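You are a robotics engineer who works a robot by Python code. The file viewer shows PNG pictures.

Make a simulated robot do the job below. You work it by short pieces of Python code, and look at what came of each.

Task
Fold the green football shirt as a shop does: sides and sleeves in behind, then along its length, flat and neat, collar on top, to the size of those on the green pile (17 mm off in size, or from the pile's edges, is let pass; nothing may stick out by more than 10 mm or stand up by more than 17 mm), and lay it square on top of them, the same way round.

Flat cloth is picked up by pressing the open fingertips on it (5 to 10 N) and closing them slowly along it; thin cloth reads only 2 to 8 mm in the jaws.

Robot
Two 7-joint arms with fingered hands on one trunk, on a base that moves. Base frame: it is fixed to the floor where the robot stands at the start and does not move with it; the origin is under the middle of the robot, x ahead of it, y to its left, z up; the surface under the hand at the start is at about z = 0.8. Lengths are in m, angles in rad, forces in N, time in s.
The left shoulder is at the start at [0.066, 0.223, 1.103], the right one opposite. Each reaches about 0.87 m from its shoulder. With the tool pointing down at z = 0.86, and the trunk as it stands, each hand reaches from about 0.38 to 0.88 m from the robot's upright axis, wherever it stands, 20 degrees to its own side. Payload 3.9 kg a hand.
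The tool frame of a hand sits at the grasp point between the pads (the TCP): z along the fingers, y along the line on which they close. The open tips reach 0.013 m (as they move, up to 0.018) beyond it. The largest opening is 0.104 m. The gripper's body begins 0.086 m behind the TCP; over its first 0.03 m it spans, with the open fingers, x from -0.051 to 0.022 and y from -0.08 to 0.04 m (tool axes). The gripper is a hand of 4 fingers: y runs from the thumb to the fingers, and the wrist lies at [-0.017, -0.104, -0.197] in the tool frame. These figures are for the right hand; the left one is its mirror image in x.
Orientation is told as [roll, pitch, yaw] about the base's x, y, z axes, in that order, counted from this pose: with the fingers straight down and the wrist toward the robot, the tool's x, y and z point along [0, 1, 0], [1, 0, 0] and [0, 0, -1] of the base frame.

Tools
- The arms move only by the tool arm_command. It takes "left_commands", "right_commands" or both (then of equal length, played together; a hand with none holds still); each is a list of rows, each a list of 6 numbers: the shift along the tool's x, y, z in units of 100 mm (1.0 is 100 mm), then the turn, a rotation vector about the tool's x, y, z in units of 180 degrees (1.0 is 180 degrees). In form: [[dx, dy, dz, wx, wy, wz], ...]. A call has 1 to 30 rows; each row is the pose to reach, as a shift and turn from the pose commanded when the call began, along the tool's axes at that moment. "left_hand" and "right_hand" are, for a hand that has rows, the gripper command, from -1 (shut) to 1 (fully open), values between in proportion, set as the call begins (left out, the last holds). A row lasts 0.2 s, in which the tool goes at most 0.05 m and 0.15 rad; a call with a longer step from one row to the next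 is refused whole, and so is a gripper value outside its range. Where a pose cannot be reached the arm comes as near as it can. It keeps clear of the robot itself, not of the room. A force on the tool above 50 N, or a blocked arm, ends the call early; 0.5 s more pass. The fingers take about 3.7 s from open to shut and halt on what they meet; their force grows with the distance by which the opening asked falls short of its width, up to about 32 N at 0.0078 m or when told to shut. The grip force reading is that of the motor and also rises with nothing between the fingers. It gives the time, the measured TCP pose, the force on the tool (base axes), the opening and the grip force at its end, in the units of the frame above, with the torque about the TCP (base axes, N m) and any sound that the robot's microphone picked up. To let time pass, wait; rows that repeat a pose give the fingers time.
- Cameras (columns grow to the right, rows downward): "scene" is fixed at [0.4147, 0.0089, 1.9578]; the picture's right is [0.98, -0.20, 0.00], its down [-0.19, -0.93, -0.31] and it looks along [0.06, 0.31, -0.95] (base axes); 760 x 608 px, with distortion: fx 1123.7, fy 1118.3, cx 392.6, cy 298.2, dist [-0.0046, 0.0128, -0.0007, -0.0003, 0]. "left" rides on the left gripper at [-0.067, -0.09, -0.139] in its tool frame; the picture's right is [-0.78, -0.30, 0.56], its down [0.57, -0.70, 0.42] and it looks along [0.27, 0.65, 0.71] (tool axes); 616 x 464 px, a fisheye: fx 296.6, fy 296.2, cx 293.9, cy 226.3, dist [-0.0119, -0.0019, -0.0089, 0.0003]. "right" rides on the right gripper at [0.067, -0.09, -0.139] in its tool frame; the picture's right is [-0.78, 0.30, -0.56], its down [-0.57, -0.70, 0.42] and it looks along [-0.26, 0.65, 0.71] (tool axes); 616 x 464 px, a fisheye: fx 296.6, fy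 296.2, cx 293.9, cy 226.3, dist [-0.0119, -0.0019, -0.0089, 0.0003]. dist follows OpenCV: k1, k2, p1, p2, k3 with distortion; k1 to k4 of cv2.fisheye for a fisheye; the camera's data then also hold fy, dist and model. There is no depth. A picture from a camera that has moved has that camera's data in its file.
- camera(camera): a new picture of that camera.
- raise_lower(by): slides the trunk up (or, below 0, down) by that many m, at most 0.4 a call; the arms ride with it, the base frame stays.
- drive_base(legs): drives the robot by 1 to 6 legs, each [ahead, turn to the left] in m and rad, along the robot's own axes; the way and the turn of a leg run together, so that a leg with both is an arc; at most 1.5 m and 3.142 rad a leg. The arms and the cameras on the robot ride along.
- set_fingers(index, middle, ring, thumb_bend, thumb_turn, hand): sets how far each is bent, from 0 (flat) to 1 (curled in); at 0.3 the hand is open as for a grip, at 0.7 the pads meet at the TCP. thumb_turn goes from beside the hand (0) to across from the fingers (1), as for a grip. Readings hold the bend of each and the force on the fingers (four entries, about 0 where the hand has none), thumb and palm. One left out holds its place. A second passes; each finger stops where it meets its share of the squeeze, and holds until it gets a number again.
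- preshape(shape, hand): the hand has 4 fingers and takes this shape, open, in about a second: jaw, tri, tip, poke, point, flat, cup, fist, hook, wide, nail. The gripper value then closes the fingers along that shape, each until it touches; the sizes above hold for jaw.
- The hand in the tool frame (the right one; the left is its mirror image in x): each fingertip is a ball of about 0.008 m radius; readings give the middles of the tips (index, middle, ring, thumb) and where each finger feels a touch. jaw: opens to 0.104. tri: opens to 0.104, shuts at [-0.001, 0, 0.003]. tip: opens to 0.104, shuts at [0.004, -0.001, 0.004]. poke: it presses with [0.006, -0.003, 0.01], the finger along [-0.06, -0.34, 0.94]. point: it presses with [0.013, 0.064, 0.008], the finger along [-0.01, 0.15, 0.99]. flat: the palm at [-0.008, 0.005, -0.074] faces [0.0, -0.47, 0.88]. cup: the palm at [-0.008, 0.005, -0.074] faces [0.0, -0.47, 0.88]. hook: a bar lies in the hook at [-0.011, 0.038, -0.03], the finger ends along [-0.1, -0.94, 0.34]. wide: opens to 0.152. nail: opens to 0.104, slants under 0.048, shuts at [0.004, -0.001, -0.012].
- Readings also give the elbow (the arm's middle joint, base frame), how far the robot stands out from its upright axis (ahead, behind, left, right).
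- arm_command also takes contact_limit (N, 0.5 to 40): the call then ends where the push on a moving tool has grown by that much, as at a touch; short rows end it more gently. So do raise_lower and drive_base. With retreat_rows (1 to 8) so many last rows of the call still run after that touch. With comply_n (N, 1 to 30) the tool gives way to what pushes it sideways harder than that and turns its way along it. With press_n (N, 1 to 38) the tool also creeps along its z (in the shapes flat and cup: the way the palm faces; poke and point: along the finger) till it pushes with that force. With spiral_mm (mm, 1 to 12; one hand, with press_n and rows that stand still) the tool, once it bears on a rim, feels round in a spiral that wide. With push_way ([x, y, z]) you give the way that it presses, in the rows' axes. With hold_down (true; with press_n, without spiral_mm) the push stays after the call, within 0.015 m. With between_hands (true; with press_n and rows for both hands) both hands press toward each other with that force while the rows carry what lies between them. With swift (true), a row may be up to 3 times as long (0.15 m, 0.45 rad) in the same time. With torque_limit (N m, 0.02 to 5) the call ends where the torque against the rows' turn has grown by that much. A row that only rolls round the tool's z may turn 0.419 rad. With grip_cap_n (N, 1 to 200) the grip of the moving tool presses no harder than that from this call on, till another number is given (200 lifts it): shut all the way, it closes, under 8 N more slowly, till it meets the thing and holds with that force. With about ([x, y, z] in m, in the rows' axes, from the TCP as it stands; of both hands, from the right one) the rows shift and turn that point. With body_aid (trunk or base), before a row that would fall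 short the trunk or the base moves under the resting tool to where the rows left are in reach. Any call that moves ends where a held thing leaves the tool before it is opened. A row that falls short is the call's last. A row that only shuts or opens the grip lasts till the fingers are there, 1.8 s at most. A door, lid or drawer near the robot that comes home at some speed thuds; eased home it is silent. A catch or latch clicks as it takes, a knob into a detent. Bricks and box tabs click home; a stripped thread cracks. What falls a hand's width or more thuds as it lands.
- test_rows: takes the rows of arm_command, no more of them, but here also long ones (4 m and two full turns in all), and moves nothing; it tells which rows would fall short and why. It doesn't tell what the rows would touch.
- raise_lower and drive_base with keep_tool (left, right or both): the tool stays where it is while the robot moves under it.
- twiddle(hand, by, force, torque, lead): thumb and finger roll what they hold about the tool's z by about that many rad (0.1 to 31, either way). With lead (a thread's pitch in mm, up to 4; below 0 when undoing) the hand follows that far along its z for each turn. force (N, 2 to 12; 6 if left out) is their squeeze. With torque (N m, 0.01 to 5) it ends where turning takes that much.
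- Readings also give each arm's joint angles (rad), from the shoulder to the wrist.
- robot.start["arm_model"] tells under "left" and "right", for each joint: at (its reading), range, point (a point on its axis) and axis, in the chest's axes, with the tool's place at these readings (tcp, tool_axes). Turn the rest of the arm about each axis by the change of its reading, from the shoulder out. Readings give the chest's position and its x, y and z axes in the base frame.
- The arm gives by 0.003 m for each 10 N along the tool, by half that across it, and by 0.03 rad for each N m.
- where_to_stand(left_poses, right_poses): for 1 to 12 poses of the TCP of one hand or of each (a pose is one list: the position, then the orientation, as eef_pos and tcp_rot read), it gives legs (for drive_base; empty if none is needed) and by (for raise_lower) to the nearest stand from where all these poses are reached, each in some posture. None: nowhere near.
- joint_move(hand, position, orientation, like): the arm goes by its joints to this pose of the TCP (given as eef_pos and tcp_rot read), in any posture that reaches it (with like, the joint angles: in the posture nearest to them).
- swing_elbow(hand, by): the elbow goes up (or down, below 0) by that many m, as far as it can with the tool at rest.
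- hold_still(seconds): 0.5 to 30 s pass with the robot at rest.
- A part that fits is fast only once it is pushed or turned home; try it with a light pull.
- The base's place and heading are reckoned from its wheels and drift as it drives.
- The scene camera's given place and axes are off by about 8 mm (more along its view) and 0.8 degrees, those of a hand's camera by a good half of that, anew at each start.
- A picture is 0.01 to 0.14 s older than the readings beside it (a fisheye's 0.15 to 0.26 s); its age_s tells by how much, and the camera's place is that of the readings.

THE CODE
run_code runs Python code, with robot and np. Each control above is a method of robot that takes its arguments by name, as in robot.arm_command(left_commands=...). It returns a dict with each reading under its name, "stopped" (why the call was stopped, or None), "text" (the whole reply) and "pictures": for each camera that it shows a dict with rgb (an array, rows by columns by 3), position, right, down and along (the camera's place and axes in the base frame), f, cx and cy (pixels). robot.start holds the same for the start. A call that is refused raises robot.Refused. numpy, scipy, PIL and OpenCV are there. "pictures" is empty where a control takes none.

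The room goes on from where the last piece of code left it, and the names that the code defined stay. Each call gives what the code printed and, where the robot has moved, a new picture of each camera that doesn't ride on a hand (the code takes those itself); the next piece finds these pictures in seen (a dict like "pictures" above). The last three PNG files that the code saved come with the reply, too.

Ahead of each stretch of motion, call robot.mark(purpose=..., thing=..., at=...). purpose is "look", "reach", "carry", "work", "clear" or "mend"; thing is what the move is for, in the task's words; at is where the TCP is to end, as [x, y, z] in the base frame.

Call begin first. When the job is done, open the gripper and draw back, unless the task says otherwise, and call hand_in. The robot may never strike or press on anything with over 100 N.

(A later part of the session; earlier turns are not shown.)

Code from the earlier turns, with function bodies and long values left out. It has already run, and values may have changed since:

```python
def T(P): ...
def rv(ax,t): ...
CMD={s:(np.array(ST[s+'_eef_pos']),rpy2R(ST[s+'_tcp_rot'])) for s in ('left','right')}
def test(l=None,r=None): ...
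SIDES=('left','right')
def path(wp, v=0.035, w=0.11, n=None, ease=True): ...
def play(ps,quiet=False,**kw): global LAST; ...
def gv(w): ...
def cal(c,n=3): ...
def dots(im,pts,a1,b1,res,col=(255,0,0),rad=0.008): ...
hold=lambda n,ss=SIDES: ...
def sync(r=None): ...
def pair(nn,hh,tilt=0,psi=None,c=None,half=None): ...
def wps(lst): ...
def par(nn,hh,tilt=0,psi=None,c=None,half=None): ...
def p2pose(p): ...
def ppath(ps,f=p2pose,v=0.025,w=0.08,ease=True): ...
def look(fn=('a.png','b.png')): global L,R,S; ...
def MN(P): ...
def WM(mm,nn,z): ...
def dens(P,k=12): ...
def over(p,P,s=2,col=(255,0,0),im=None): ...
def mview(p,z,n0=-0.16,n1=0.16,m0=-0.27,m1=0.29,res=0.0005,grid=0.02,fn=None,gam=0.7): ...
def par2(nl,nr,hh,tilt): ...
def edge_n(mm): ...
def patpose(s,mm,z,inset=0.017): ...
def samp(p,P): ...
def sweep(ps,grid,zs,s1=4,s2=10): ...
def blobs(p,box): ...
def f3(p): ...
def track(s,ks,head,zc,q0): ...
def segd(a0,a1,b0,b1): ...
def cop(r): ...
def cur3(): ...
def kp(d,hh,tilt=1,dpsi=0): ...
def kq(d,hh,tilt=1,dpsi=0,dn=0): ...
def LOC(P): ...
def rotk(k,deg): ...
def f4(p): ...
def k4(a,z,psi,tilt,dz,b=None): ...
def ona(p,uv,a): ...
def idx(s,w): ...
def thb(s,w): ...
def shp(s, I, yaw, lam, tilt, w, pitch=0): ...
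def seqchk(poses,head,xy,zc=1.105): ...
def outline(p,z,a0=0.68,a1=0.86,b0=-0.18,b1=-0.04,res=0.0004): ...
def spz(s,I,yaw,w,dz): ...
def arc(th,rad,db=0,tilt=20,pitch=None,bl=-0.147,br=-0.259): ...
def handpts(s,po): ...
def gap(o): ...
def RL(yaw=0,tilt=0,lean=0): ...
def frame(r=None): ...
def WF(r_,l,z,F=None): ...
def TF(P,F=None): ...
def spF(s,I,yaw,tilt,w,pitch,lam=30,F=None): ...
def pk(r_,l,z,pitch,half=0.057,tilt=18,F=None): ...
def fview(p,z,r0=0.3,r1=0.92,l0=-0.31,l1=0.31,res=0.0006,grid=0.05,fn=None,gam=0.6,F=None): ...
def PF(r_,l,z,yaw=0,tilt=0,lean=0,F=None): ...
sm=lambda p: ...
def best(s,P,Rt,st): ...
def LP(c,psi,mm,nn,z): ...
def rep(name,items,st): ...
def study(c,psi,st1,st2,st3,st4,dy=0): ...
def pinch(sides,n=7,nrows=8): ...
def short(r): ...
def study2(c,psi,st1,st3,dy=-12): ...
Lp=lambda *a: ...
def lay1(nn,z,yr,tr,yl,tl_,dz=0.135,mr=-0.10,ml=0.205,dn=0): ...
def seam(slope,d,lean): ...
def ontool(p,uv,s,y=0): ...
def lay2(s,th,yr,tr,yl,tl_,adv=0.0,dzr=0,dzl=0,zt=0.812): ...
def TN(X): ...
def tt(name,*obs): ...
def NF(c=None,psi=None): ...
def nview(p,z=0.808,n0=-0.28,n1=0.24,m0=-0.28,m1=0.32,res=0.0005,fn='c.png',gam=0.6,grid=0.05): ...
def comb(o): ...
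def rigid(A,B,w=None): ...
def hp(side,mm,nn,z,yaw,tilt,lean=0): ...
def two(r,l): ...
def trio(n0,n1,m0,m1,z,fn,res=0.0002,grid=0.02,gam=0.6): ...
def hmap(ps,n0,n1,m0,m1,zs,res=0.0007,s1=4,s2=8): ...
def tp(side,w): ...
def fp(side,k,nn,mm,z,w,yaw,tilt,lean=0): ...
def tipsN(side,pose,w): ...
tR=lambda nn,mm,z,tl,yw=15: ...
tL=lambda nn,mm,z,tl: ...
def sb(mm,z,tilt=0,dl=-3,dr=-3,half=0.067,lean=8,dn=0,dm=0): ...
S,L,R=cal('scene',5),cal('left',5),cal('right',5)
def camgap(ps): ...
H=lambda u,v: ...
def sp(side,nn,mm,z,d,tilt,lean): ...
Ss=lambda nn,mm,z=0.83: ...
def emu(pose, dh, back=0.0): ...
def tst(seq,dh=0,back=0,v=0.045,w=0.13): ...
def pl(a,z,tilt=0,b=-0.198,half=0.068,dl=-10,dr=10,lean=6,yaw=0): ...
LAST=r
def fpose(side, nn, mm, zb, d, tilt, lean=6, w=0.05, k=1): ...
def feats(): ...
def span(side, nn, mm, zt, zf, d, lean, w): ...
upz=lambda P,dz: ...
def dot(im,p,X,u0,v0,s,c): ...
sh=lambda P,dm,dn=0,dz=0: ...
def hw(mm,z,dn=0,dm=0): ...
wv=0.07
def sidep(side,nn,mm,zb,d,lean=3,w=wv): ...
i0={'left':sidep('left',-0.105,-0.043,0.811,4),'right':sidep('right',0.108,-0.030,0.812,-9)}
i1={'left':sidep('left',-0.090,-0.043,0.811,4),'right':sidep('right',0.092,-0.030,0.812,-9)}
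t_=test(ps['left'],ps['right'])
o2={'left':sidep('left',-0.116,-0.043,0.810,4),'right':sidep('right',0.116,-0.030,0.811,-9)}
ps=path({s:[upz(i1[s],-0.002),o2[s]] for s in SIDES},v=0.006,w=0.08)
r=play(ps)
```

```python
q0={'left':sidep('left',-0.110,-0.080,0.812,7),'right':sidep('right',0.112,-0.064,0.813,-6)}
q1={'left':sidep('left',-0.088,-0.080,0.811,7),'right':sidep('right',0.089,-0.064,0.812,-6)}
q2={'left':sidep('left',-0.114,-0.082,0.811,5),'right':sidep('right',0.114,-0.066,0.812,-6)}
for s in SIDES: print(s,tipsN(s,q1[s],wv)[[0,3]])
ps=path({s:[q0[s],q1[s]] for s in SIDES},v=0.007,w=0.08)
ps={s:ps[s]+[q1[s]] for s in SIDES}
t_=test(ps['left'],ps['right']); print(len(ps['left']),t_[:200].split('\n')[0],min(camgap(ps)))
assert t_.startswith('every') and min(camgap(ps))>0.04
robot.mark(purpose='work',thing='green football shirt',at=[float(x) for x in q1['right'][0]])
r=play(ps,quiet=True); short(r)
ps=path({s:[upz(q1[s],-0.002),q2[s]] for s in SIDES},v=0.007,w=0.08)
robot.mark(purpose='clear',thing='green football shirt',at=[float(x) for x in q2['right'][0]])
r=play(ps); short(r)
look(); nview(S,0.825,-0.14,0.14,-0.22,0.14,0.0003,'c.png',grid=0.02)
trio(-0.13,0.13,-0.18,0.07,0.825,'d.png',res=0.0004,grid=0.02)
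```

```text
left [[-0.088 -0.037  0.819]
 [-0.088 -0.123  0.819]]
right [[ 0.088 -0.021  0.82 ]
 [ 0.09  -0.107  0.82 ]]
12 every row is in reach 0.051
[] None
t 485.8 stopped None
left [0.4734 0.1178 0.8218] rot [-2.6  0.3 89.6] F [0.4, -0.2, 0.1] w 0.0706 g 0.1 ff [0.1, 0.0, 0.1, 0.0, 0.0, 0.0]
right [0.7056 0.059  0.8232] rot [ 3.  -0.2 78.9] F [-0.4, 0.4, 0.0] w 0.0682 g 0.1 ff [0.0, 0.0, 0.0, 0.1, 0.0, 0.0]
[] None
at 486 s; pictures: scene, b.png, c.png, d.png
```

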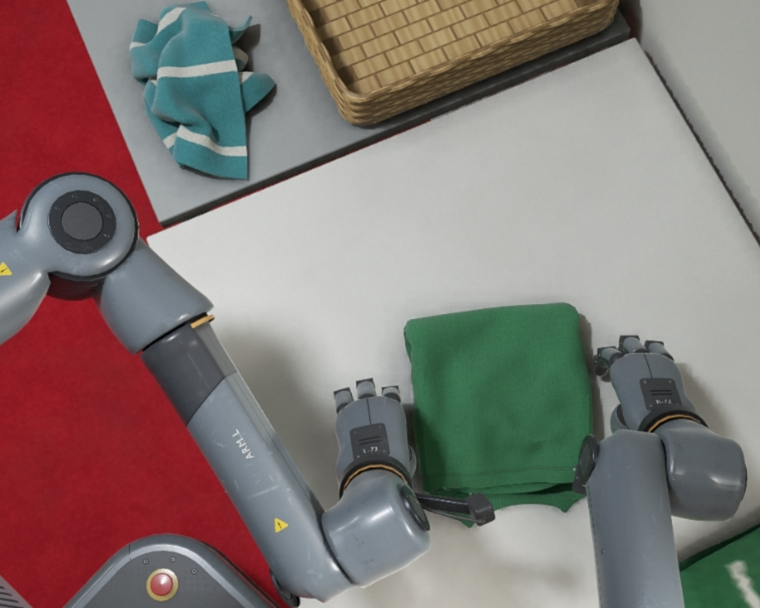

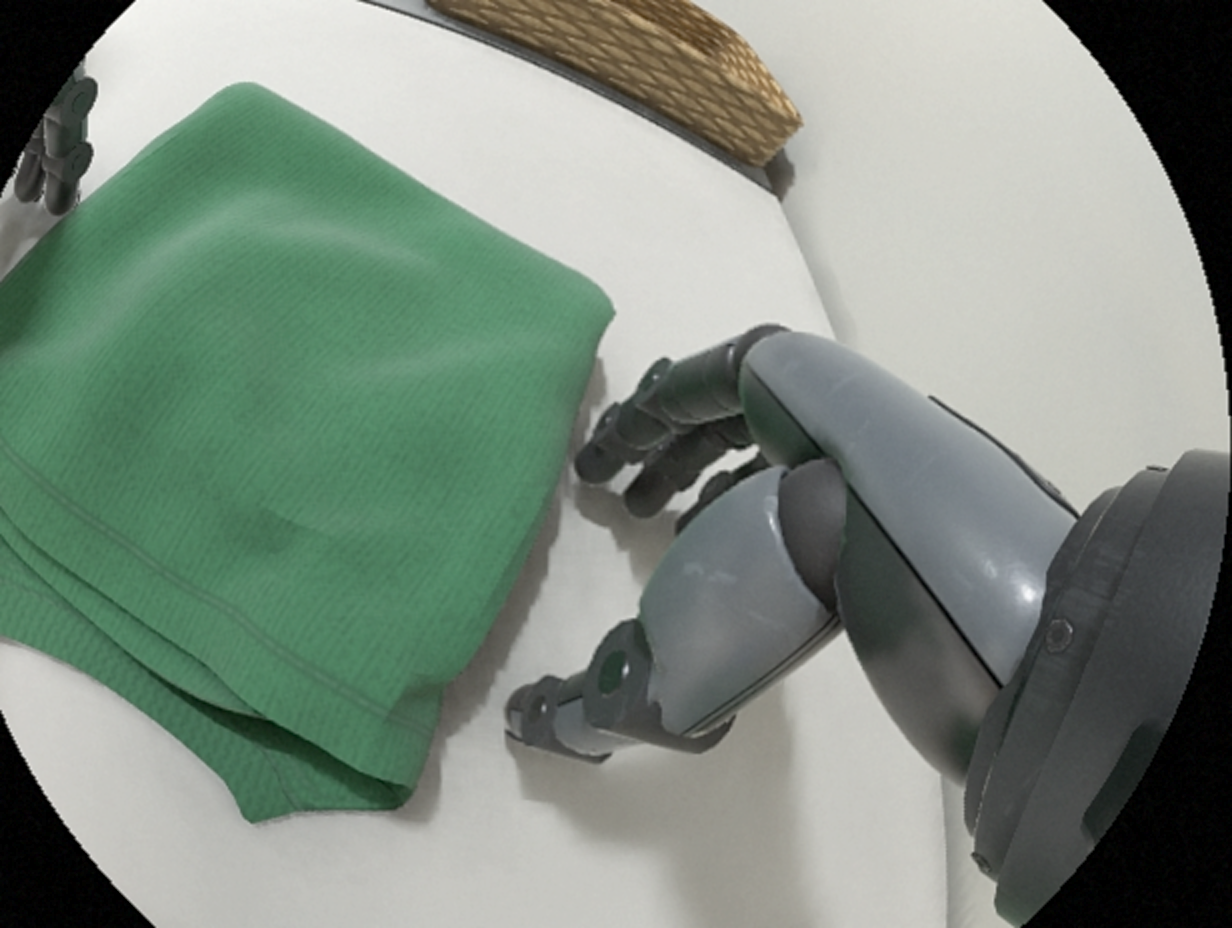

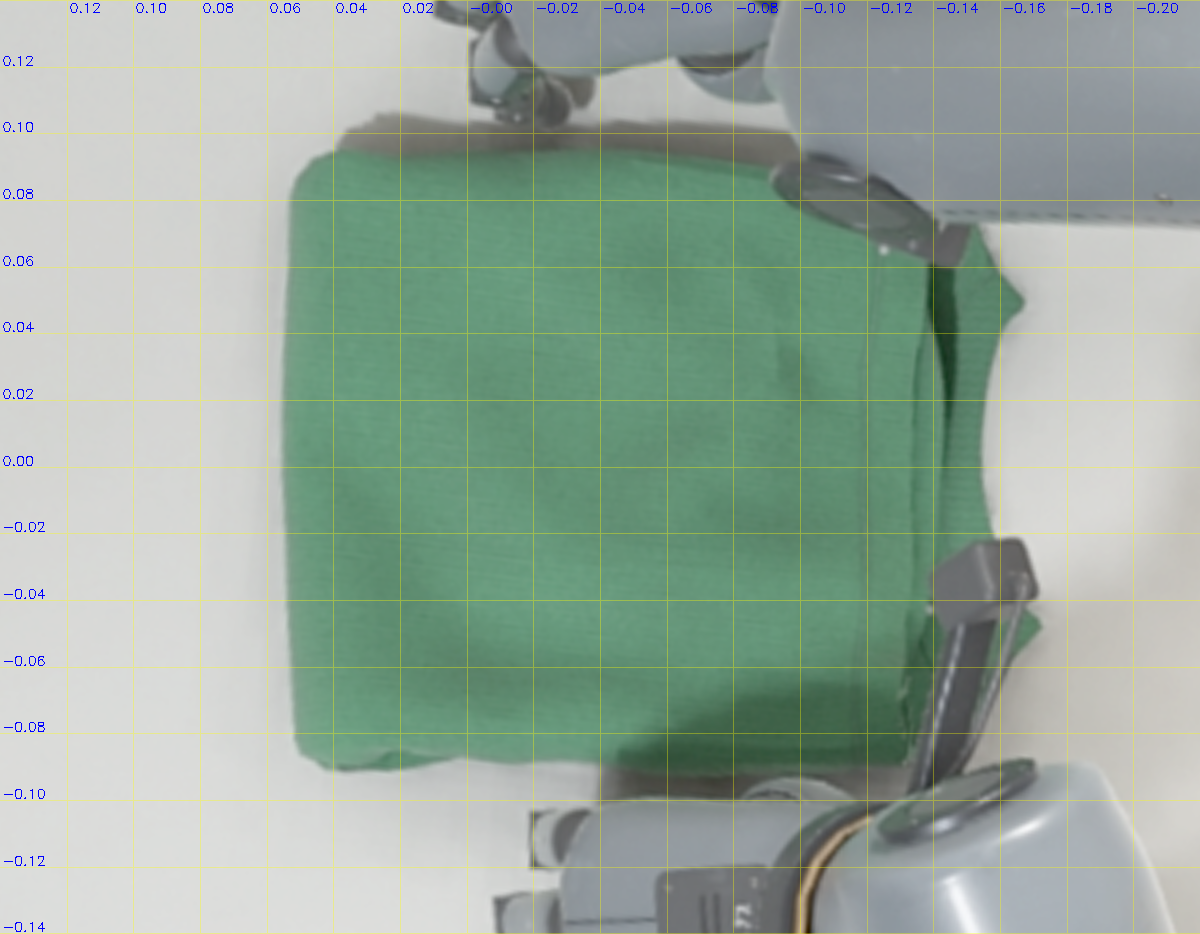

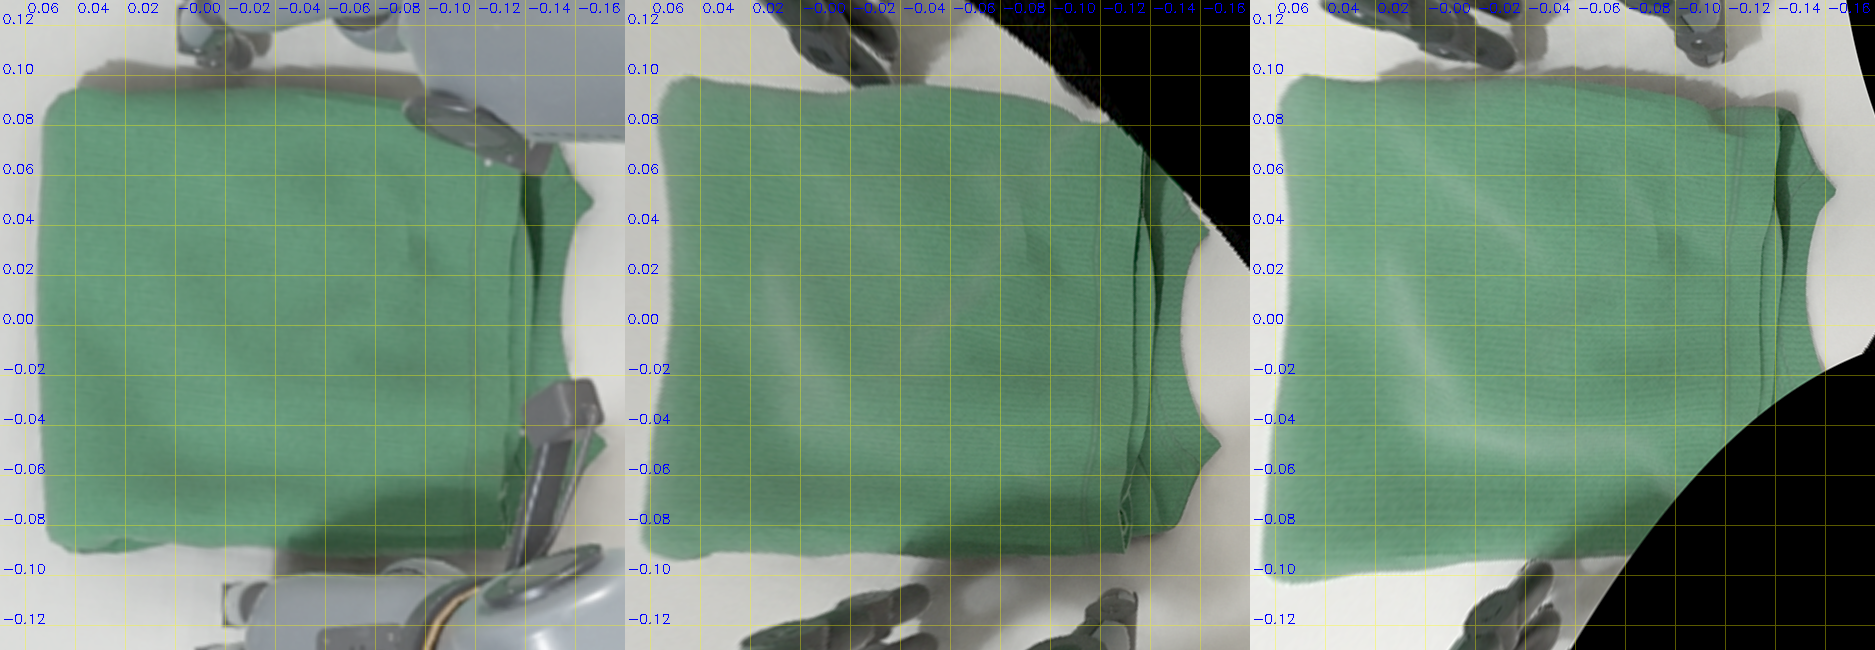

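```python
wl,wr=0.054,0.048
gl=fpose('left',-0.071,-0.094,0.813,-8,2,6,wl); gr=fpose('right',0.072,-0.096,0.814,6,2,6,wr)
print(TN(gl[0]),TN(gr[0])); print(tipsN('left',gl,wl)); print(tipsN('right',gr,wr))
ps=path({'left':[sh(CMD['left'],-0.005,0.002,0.03),upz(gl,0.032),gl],'right':[sh(CMD['right'],-0.005,-0.002,0.03),upz(gr,0.032),gr]},v=0.013,w=0.08)
t_=test(ps['left'],ps['right']); print(len(ps['left']),t_[:40],min(camgap(ps)))
assert t_.startswith('every') and min(camgap(ps))>0.04
robot.mark(purpose='reach',thing='green football shirt',at=[float(x) for x in gr[0]])
r=play(ps,left_hand=gv(wl),right_hand=gv(wr)); short(r)
look(); nview(S,0.825,-0.14,0.14,-0.22,0.14,0.0003,'c.png',grid=0.02)
```

```text
[-0.066 -0.13   0.825] [ 0.065 -0.129  0.826]
[[-0.051 -0.097  0.824]
 [-0.071 -0.094  0.821]
 [-0.093 -0.091  0.823]
 [-0.07  -0.165  0.821]]
[[ 0.052 -0.099  0.825]
 [ 0.072 -0.096  0.822]
 [ 0.093 -0.094  0.824]
 [ 0.068 -0.161  0.822]]
14 every row is in reach
left fingertips at 0.048
t 489.0 stopped None
left [0.5093 0.0543 0.8253] rot [-5.7 -2.  76.3] F [0.2, 0.0, 0.9] w 0.0538 g 0.1 ff [0.1, 0.0, 0.0, 0.1, 0.0, 0.2]
right [0.6349 0.0155 0.8266] rot [ 6.  -2.2 90.9] F [-0.3, 0.6, 0.6] w 0.0476 g 0.1 ff [0.1, 0.0, 0.1, 0.0, 0.0, 0.0]
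[] None
at 489 s; pictures: scene, a.png, b.png, c.png
```

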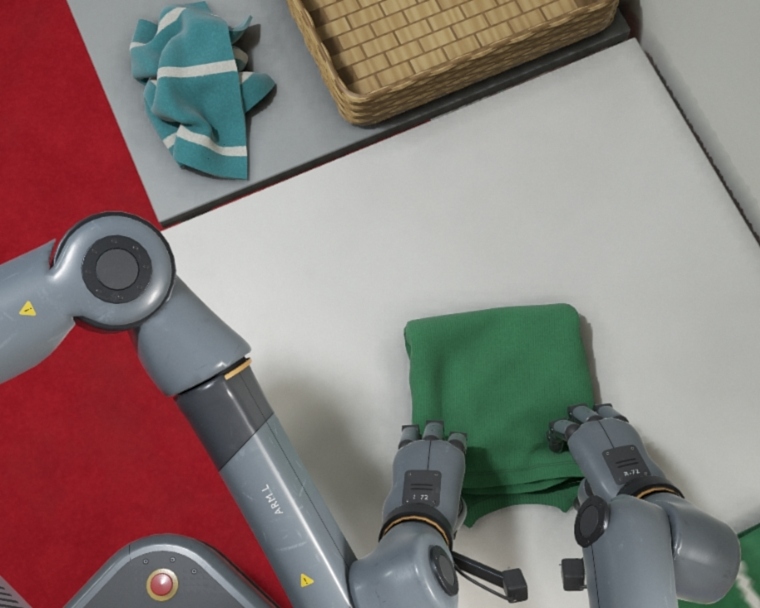

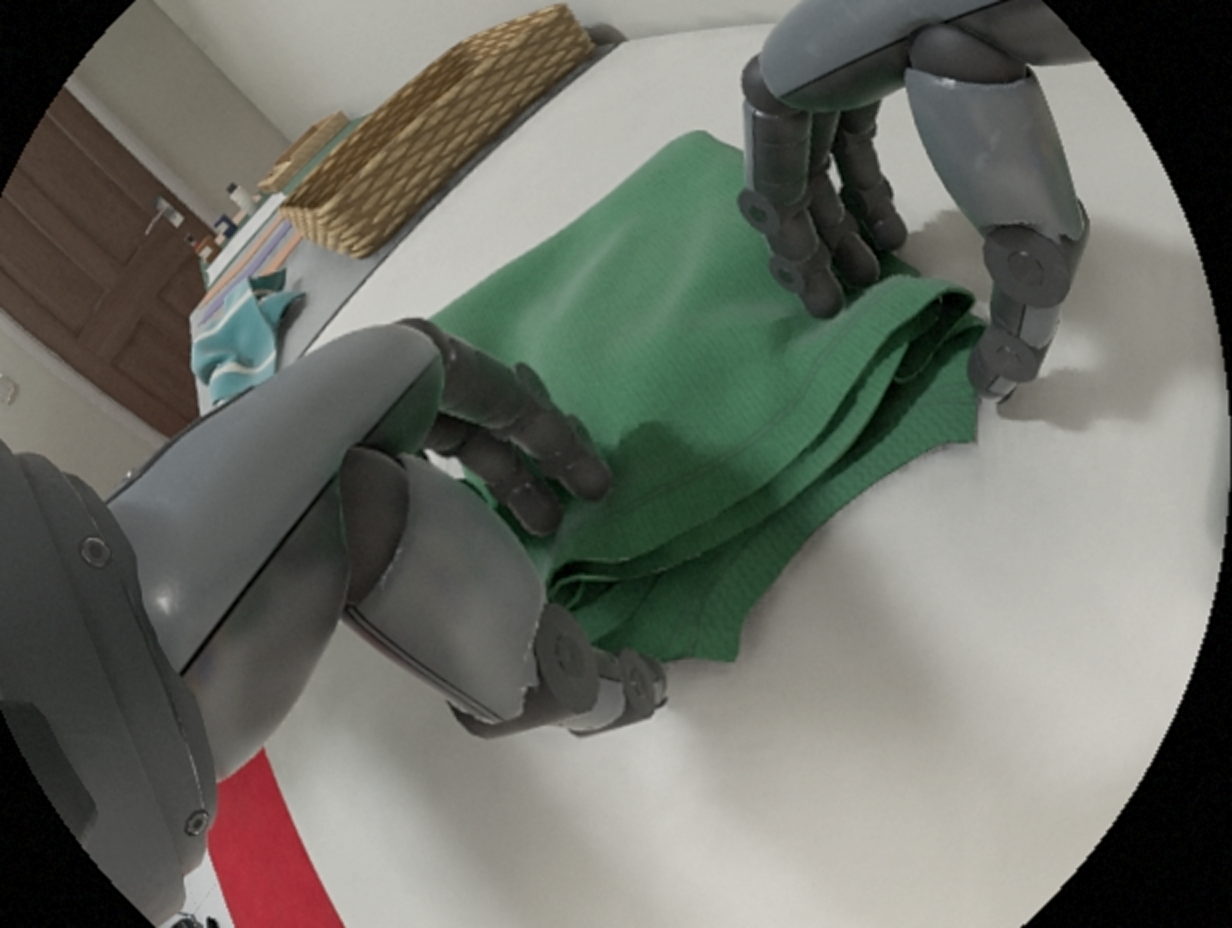

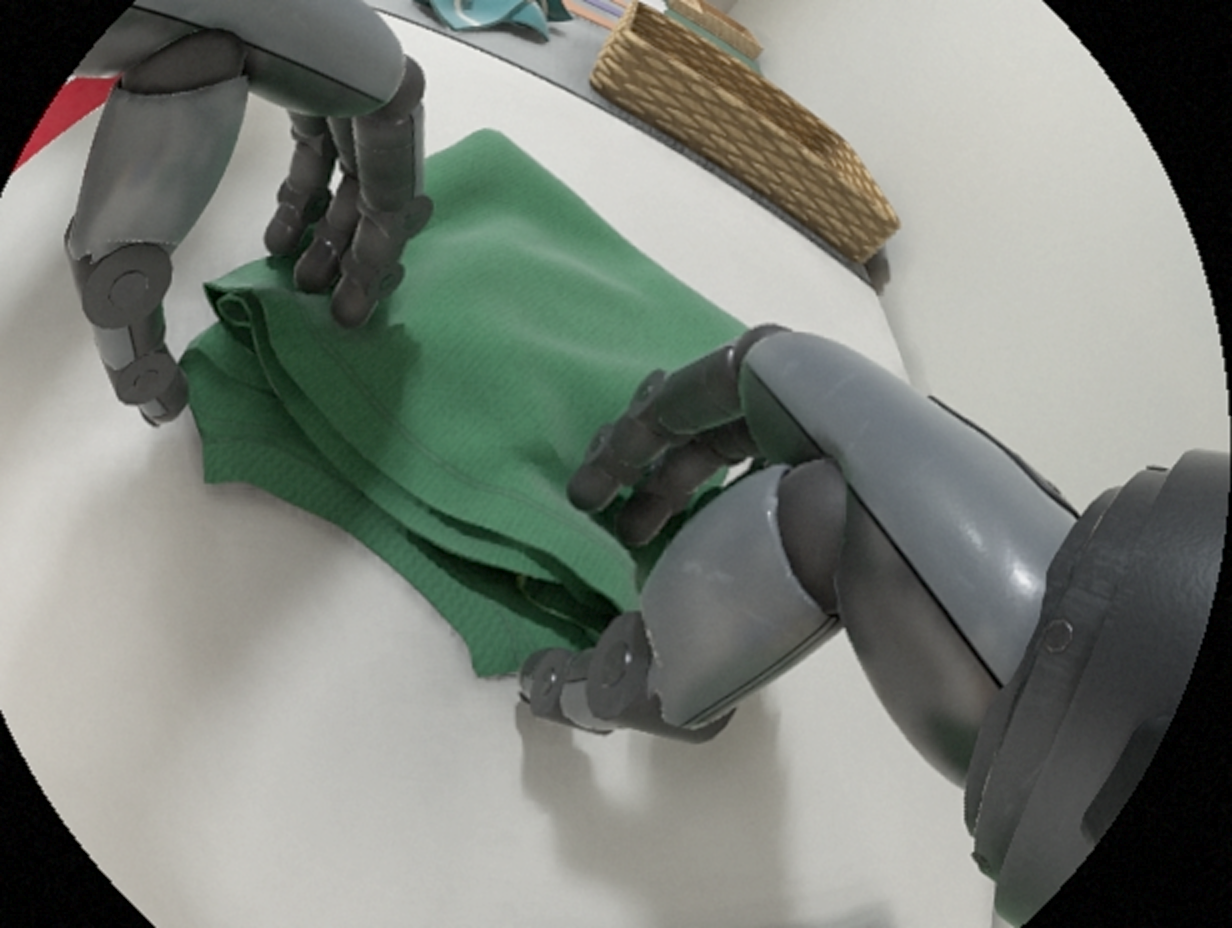

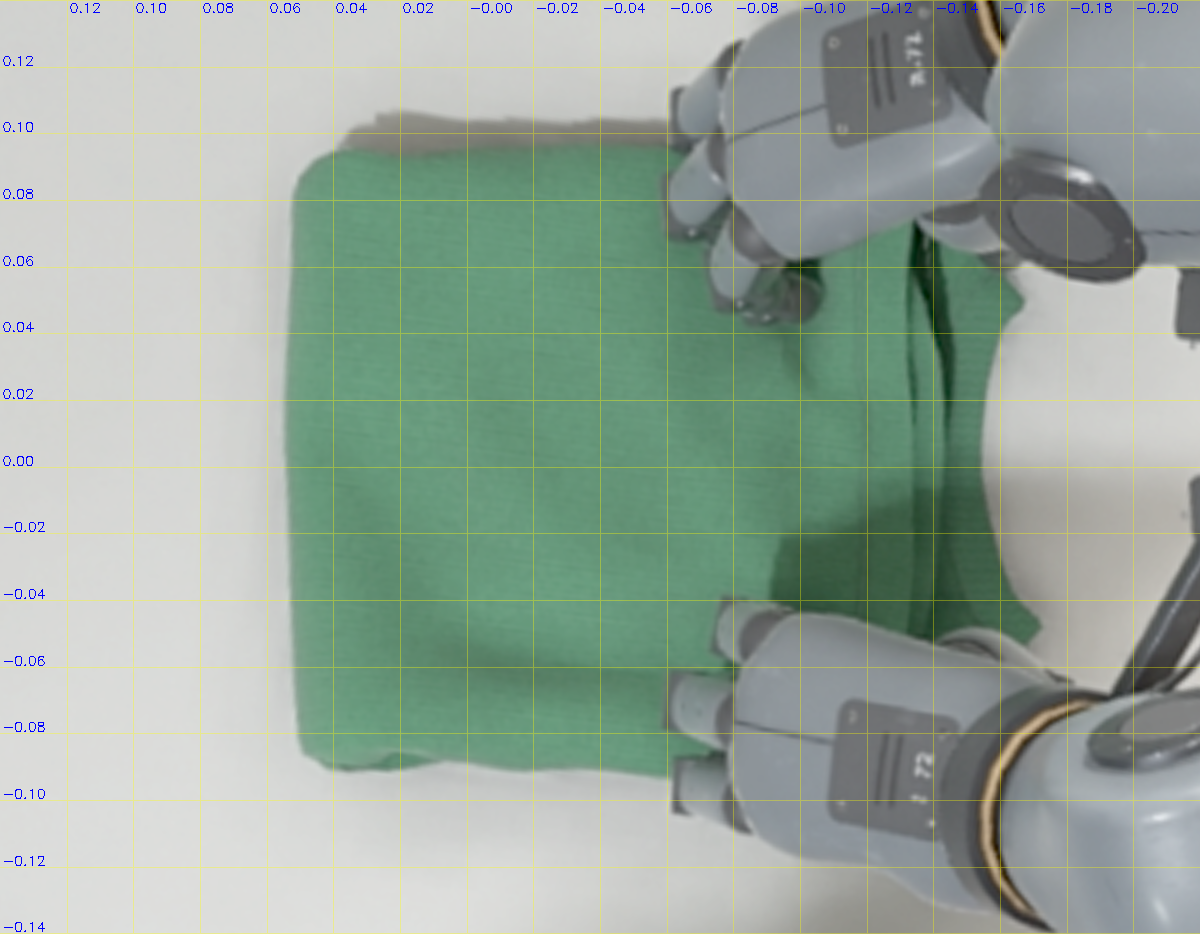

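```python
robot.mark(purpose='reach',thing='green football shirt',at=[float(x) for x in upz(CMD['right'],-0.007)[0]])
tl={'left':fpose('left',-0.071,-0.094,0.811,-8,4.5,6,wl),'right':fpose('right',0.072,-0.0975,0.812,6,4.5,6,wr)}
ps=path({s:[tl[s]] for s in SIDES},n=2,ease=False); ps={s:ps[s]+[tl[s]]*4 for s in SIDES}
r=play(ps,press_n=8)
for s in SIDES: print(s,np.array([TN(CMD[s][0]+CMD[s][1]@np.array(t)) for t in r[s+'_fingertips']]))
```

```text
t 490.5 stopped None
left [0.5093 0.0547 0.8181] rot [-5.7 -4.6 76.2] F [0.3, 0.0, 5.6] w 0.0539 g 0.0 ff [0.1, 0.1, 0.1, 0.1, 0.0, 0.0]
right [0.6341 0.0156 0.8197] rot [ 5.6 -5.4 90.9] F [0.3, 0.2, 7.8] w 0.0475 g 0.0 ff [0.0, 0.0, 0.0, 0.1, 0.0, 0.0]
left [[-0.051 -0.097  0.819]
 [-0.072 -0.094  0.816]
 [-0.094 -0.091  0.817]
 [-0.07  -0.166  0.813]]
right [[ 0.051 -0.099  0.818]
 [ 0.072 -0.097  0.818]
 [ 0.093 -0.095  0.819]
 [ 0.068 -0.162  0.814]]
at 491 s; pictures: scene
```

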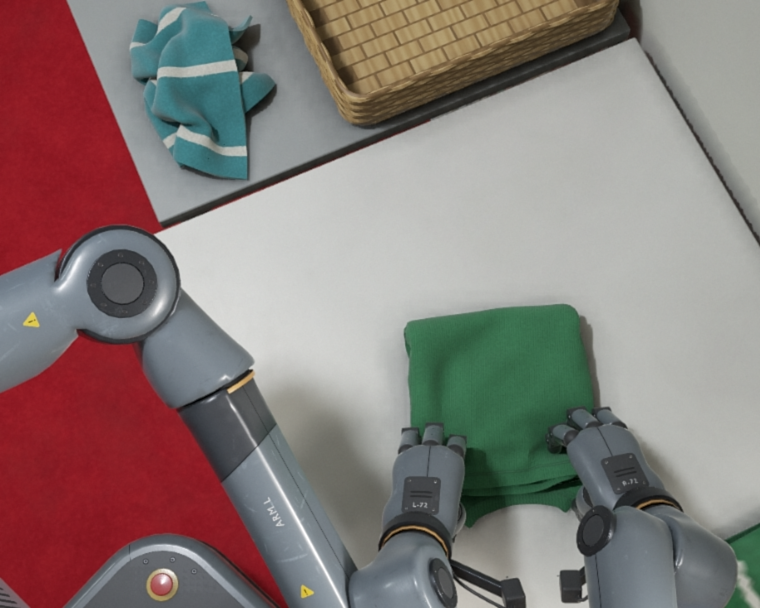

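```python
def tiltmore(side,deg,k=1):
    P,Rm=CMD[side]; t=np.array(LAST[side+'_fingertips'][k]); piv=P+Rm@t
    ax=Rm[:,0].copy(); ax[2]=0; ax/=np.linalg.norm(ax)
    R2=rv(ax,-np.radians(deg))@Rm
    return (piv-R2@t,R2)
tl={'left':tiltmore('left',3.5),'right':tiltmore('right',3)}
for s in SIDES: print(s,np.array([TN(tl[s][0]+tl[s][1]@np.array(t)) for t in LAST[s+'_fingertips']])[:,2])
assert all(TN(tl[s][0]+tl[s][1]@np.array(LAST[s+'_fingertips'][3]))[2]<0.8125 for s in SIDES)
ps={s:[tl[s]]*4 for s in SIDES}
r=play(ps,press_n=9)
for s in SIDES: print(s,np.array([TN(CMD[s][0]+CMD[s][1]@np.array(t)) for t in r[s+'_fingertips']])[:,2])
if min(r['left_finger forces'][4],r['right_finger forces'][4])>0.5:
    r=play(hold(11,SIDES),press_n=8,left_hand=-1,right_hand=-1)
look(); nview(S,0.825,-0.14,0.14,-0.22,0.14,0.0003,'c.png',grid=0.02)
```

```text
left [0.819 0.816 0.817 0.808]
right [0.818 0.818 0.819 0.811]
t 492.0 stopped None
left [0.5091 0.0544 0.8178] rot [-5.9 -7.6 76.3] F [0.1, 0.6, 8.4] w 0.0538 g 0.1 ff [0.1, 0.1, 0.0, 0.1, 6.3, 0.0]
right [0.6338 0.015  0.8204] rot [ 5.7 -7.7 90.8] F [0.6, 0.3, 11.0] w 0.0469 g 0.0 ff [0.0, 0.0, 0.0, 0.1, 8.9, 0.1]
left [0.821 0.818 0.819 0.81 ]
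right [0.822 0.82  0.822 0.814]
t 497.2 stopped None
left [0.5095 0.0552 0.819 ] rot [-6.  -8.3 76.4] F [1.9, 1.2, 8.3] w 0.0074 g 31.7 ff [0.0, 0.0, 0.1, 0.1, 0.0, 0.0]
right [0.633  0.0159 0.8216] rot [ 6.  -8.1 90.8] F [-1.4, 1.0, 7.8] w 0.0022 g 31.8 ff [0.0, 0.1, 0.0, 0.0, 0.1, 0.0]
at 497 s; pictures: scene, a.png, b.png, c.png
```

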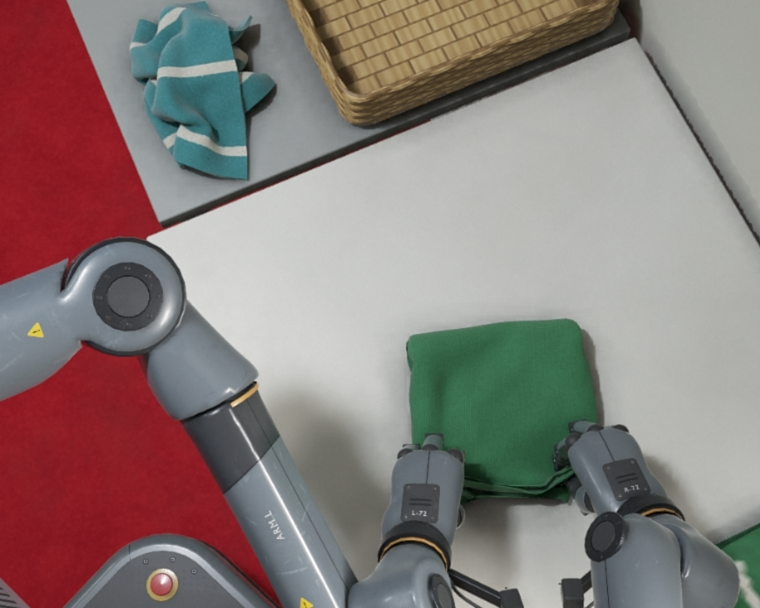

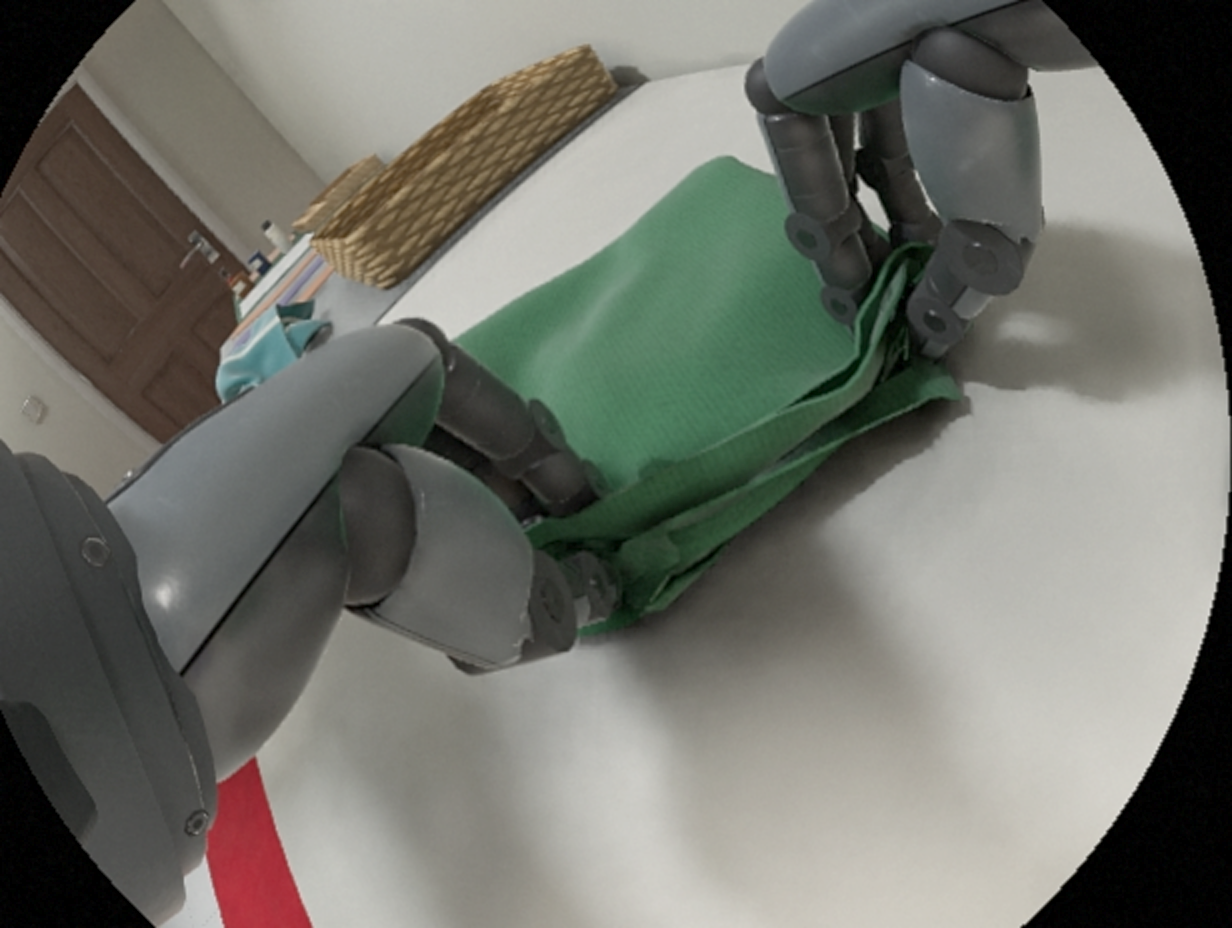

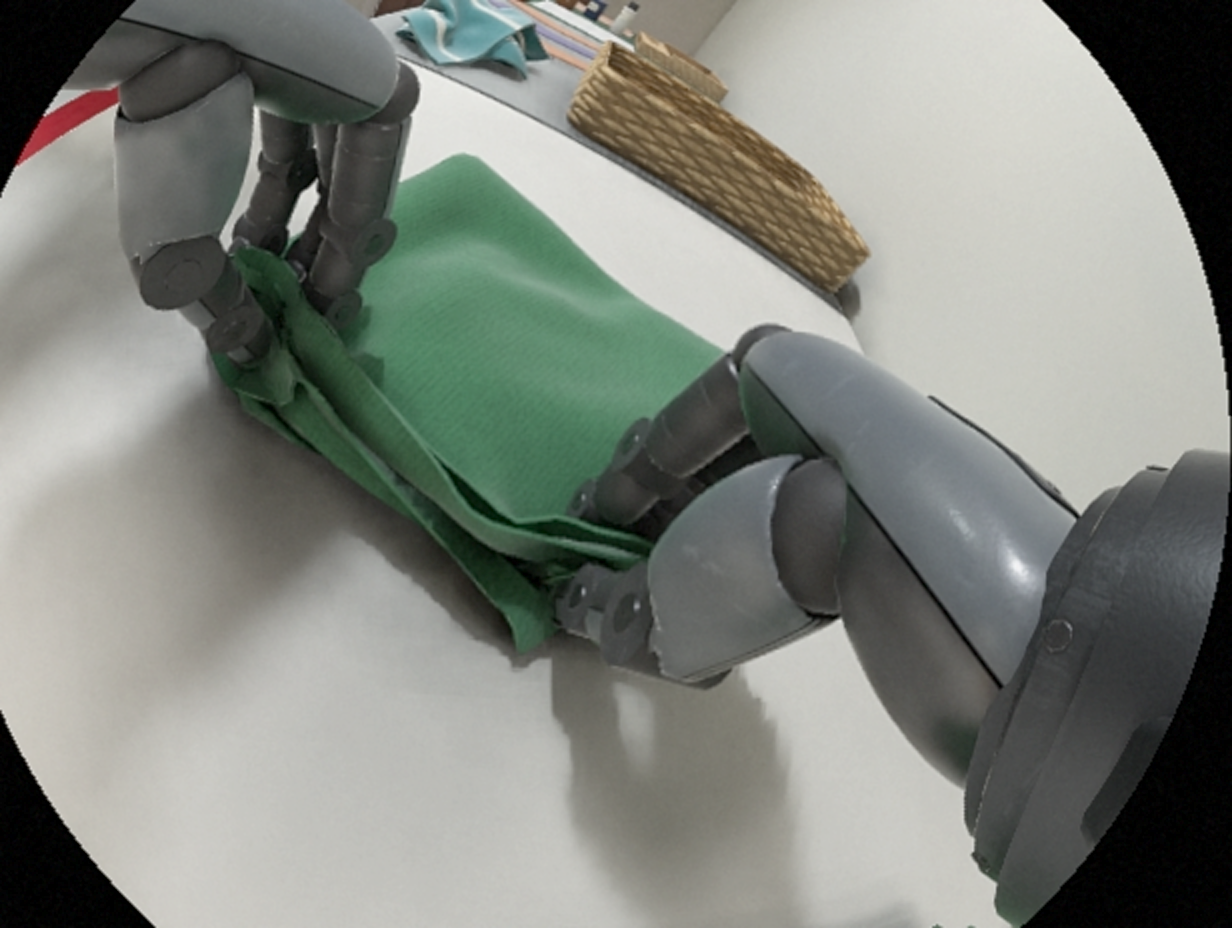

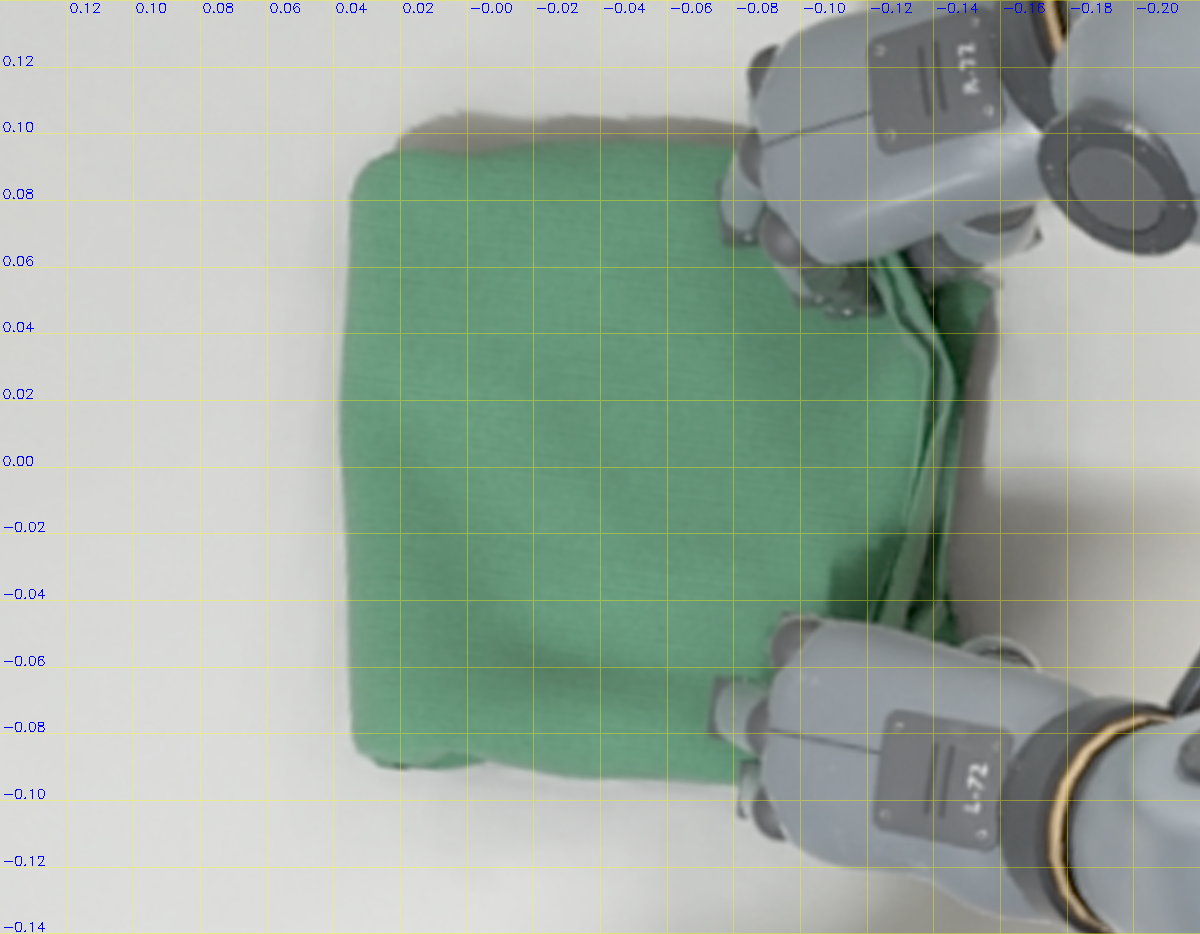

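```python
G1={s:CMD[s] for s in SIDES}; print([TN(G1[s][0]) for s in SIDES], LAST['left_bend'],LAST['right_bend'])
def gw(dm,dz,dn=0): return {s:sh(G1[s],dm,dn,dz) for s in SIDES}
way=[gw(0.003,0.03),gw(0.016,0.07)]
ps=path({s:[w_[s] for w_ in way] for s in SIDES},v=0.012,w=0.08)
t_=test(ps['left'],ps['right']); assert t_.startswith('every')
robot.mark(purpose='carry',thing='green football shirt',at=[float(x) for x in gw(0.1,0.23)['right'][0]])
r=play(ps); short(r); print([TN(r[s+'_eef_pos']) for s in SIDES]); sync()
look(); nview(S,0.825,-0.14,0.14,-0.22,0.14,0.0003,'c.png',grid=0.02)
```

```text
[array([-0.066, -0.13 ,  0.819]), array([ 0.064, -0.129,  0.822])] [0.64, 0.62, 0.69, 0.73, 1.0] [0.67, 0.67, 0.71, 0.7, 1.0]
t 499.3 stopped None
left [0.5151 0.0705 0.8843] rot [-5.7 -7.8 76.3] F [0.8, -0.1, -0.3] w 0.007 g 32.1 ff [0.0, 0.0, 0.1, 0.1, 0.0, 0.0]
right [0.6386 0.0298 0.8861] rot [ 6.2 -7.7 90.8] F [-0.8, 0.5, -0.4] w 0.002 g 32.2 ff [0.1, 0.1, 0.1, 0.0, 0.0, 0.1]
[] None
[array([-0.066, -0.114,  0.884]), array([ 0.064, -0.114,  0.886])]
at 501 s; pictures: scene, a.png, b.png, c.png
```

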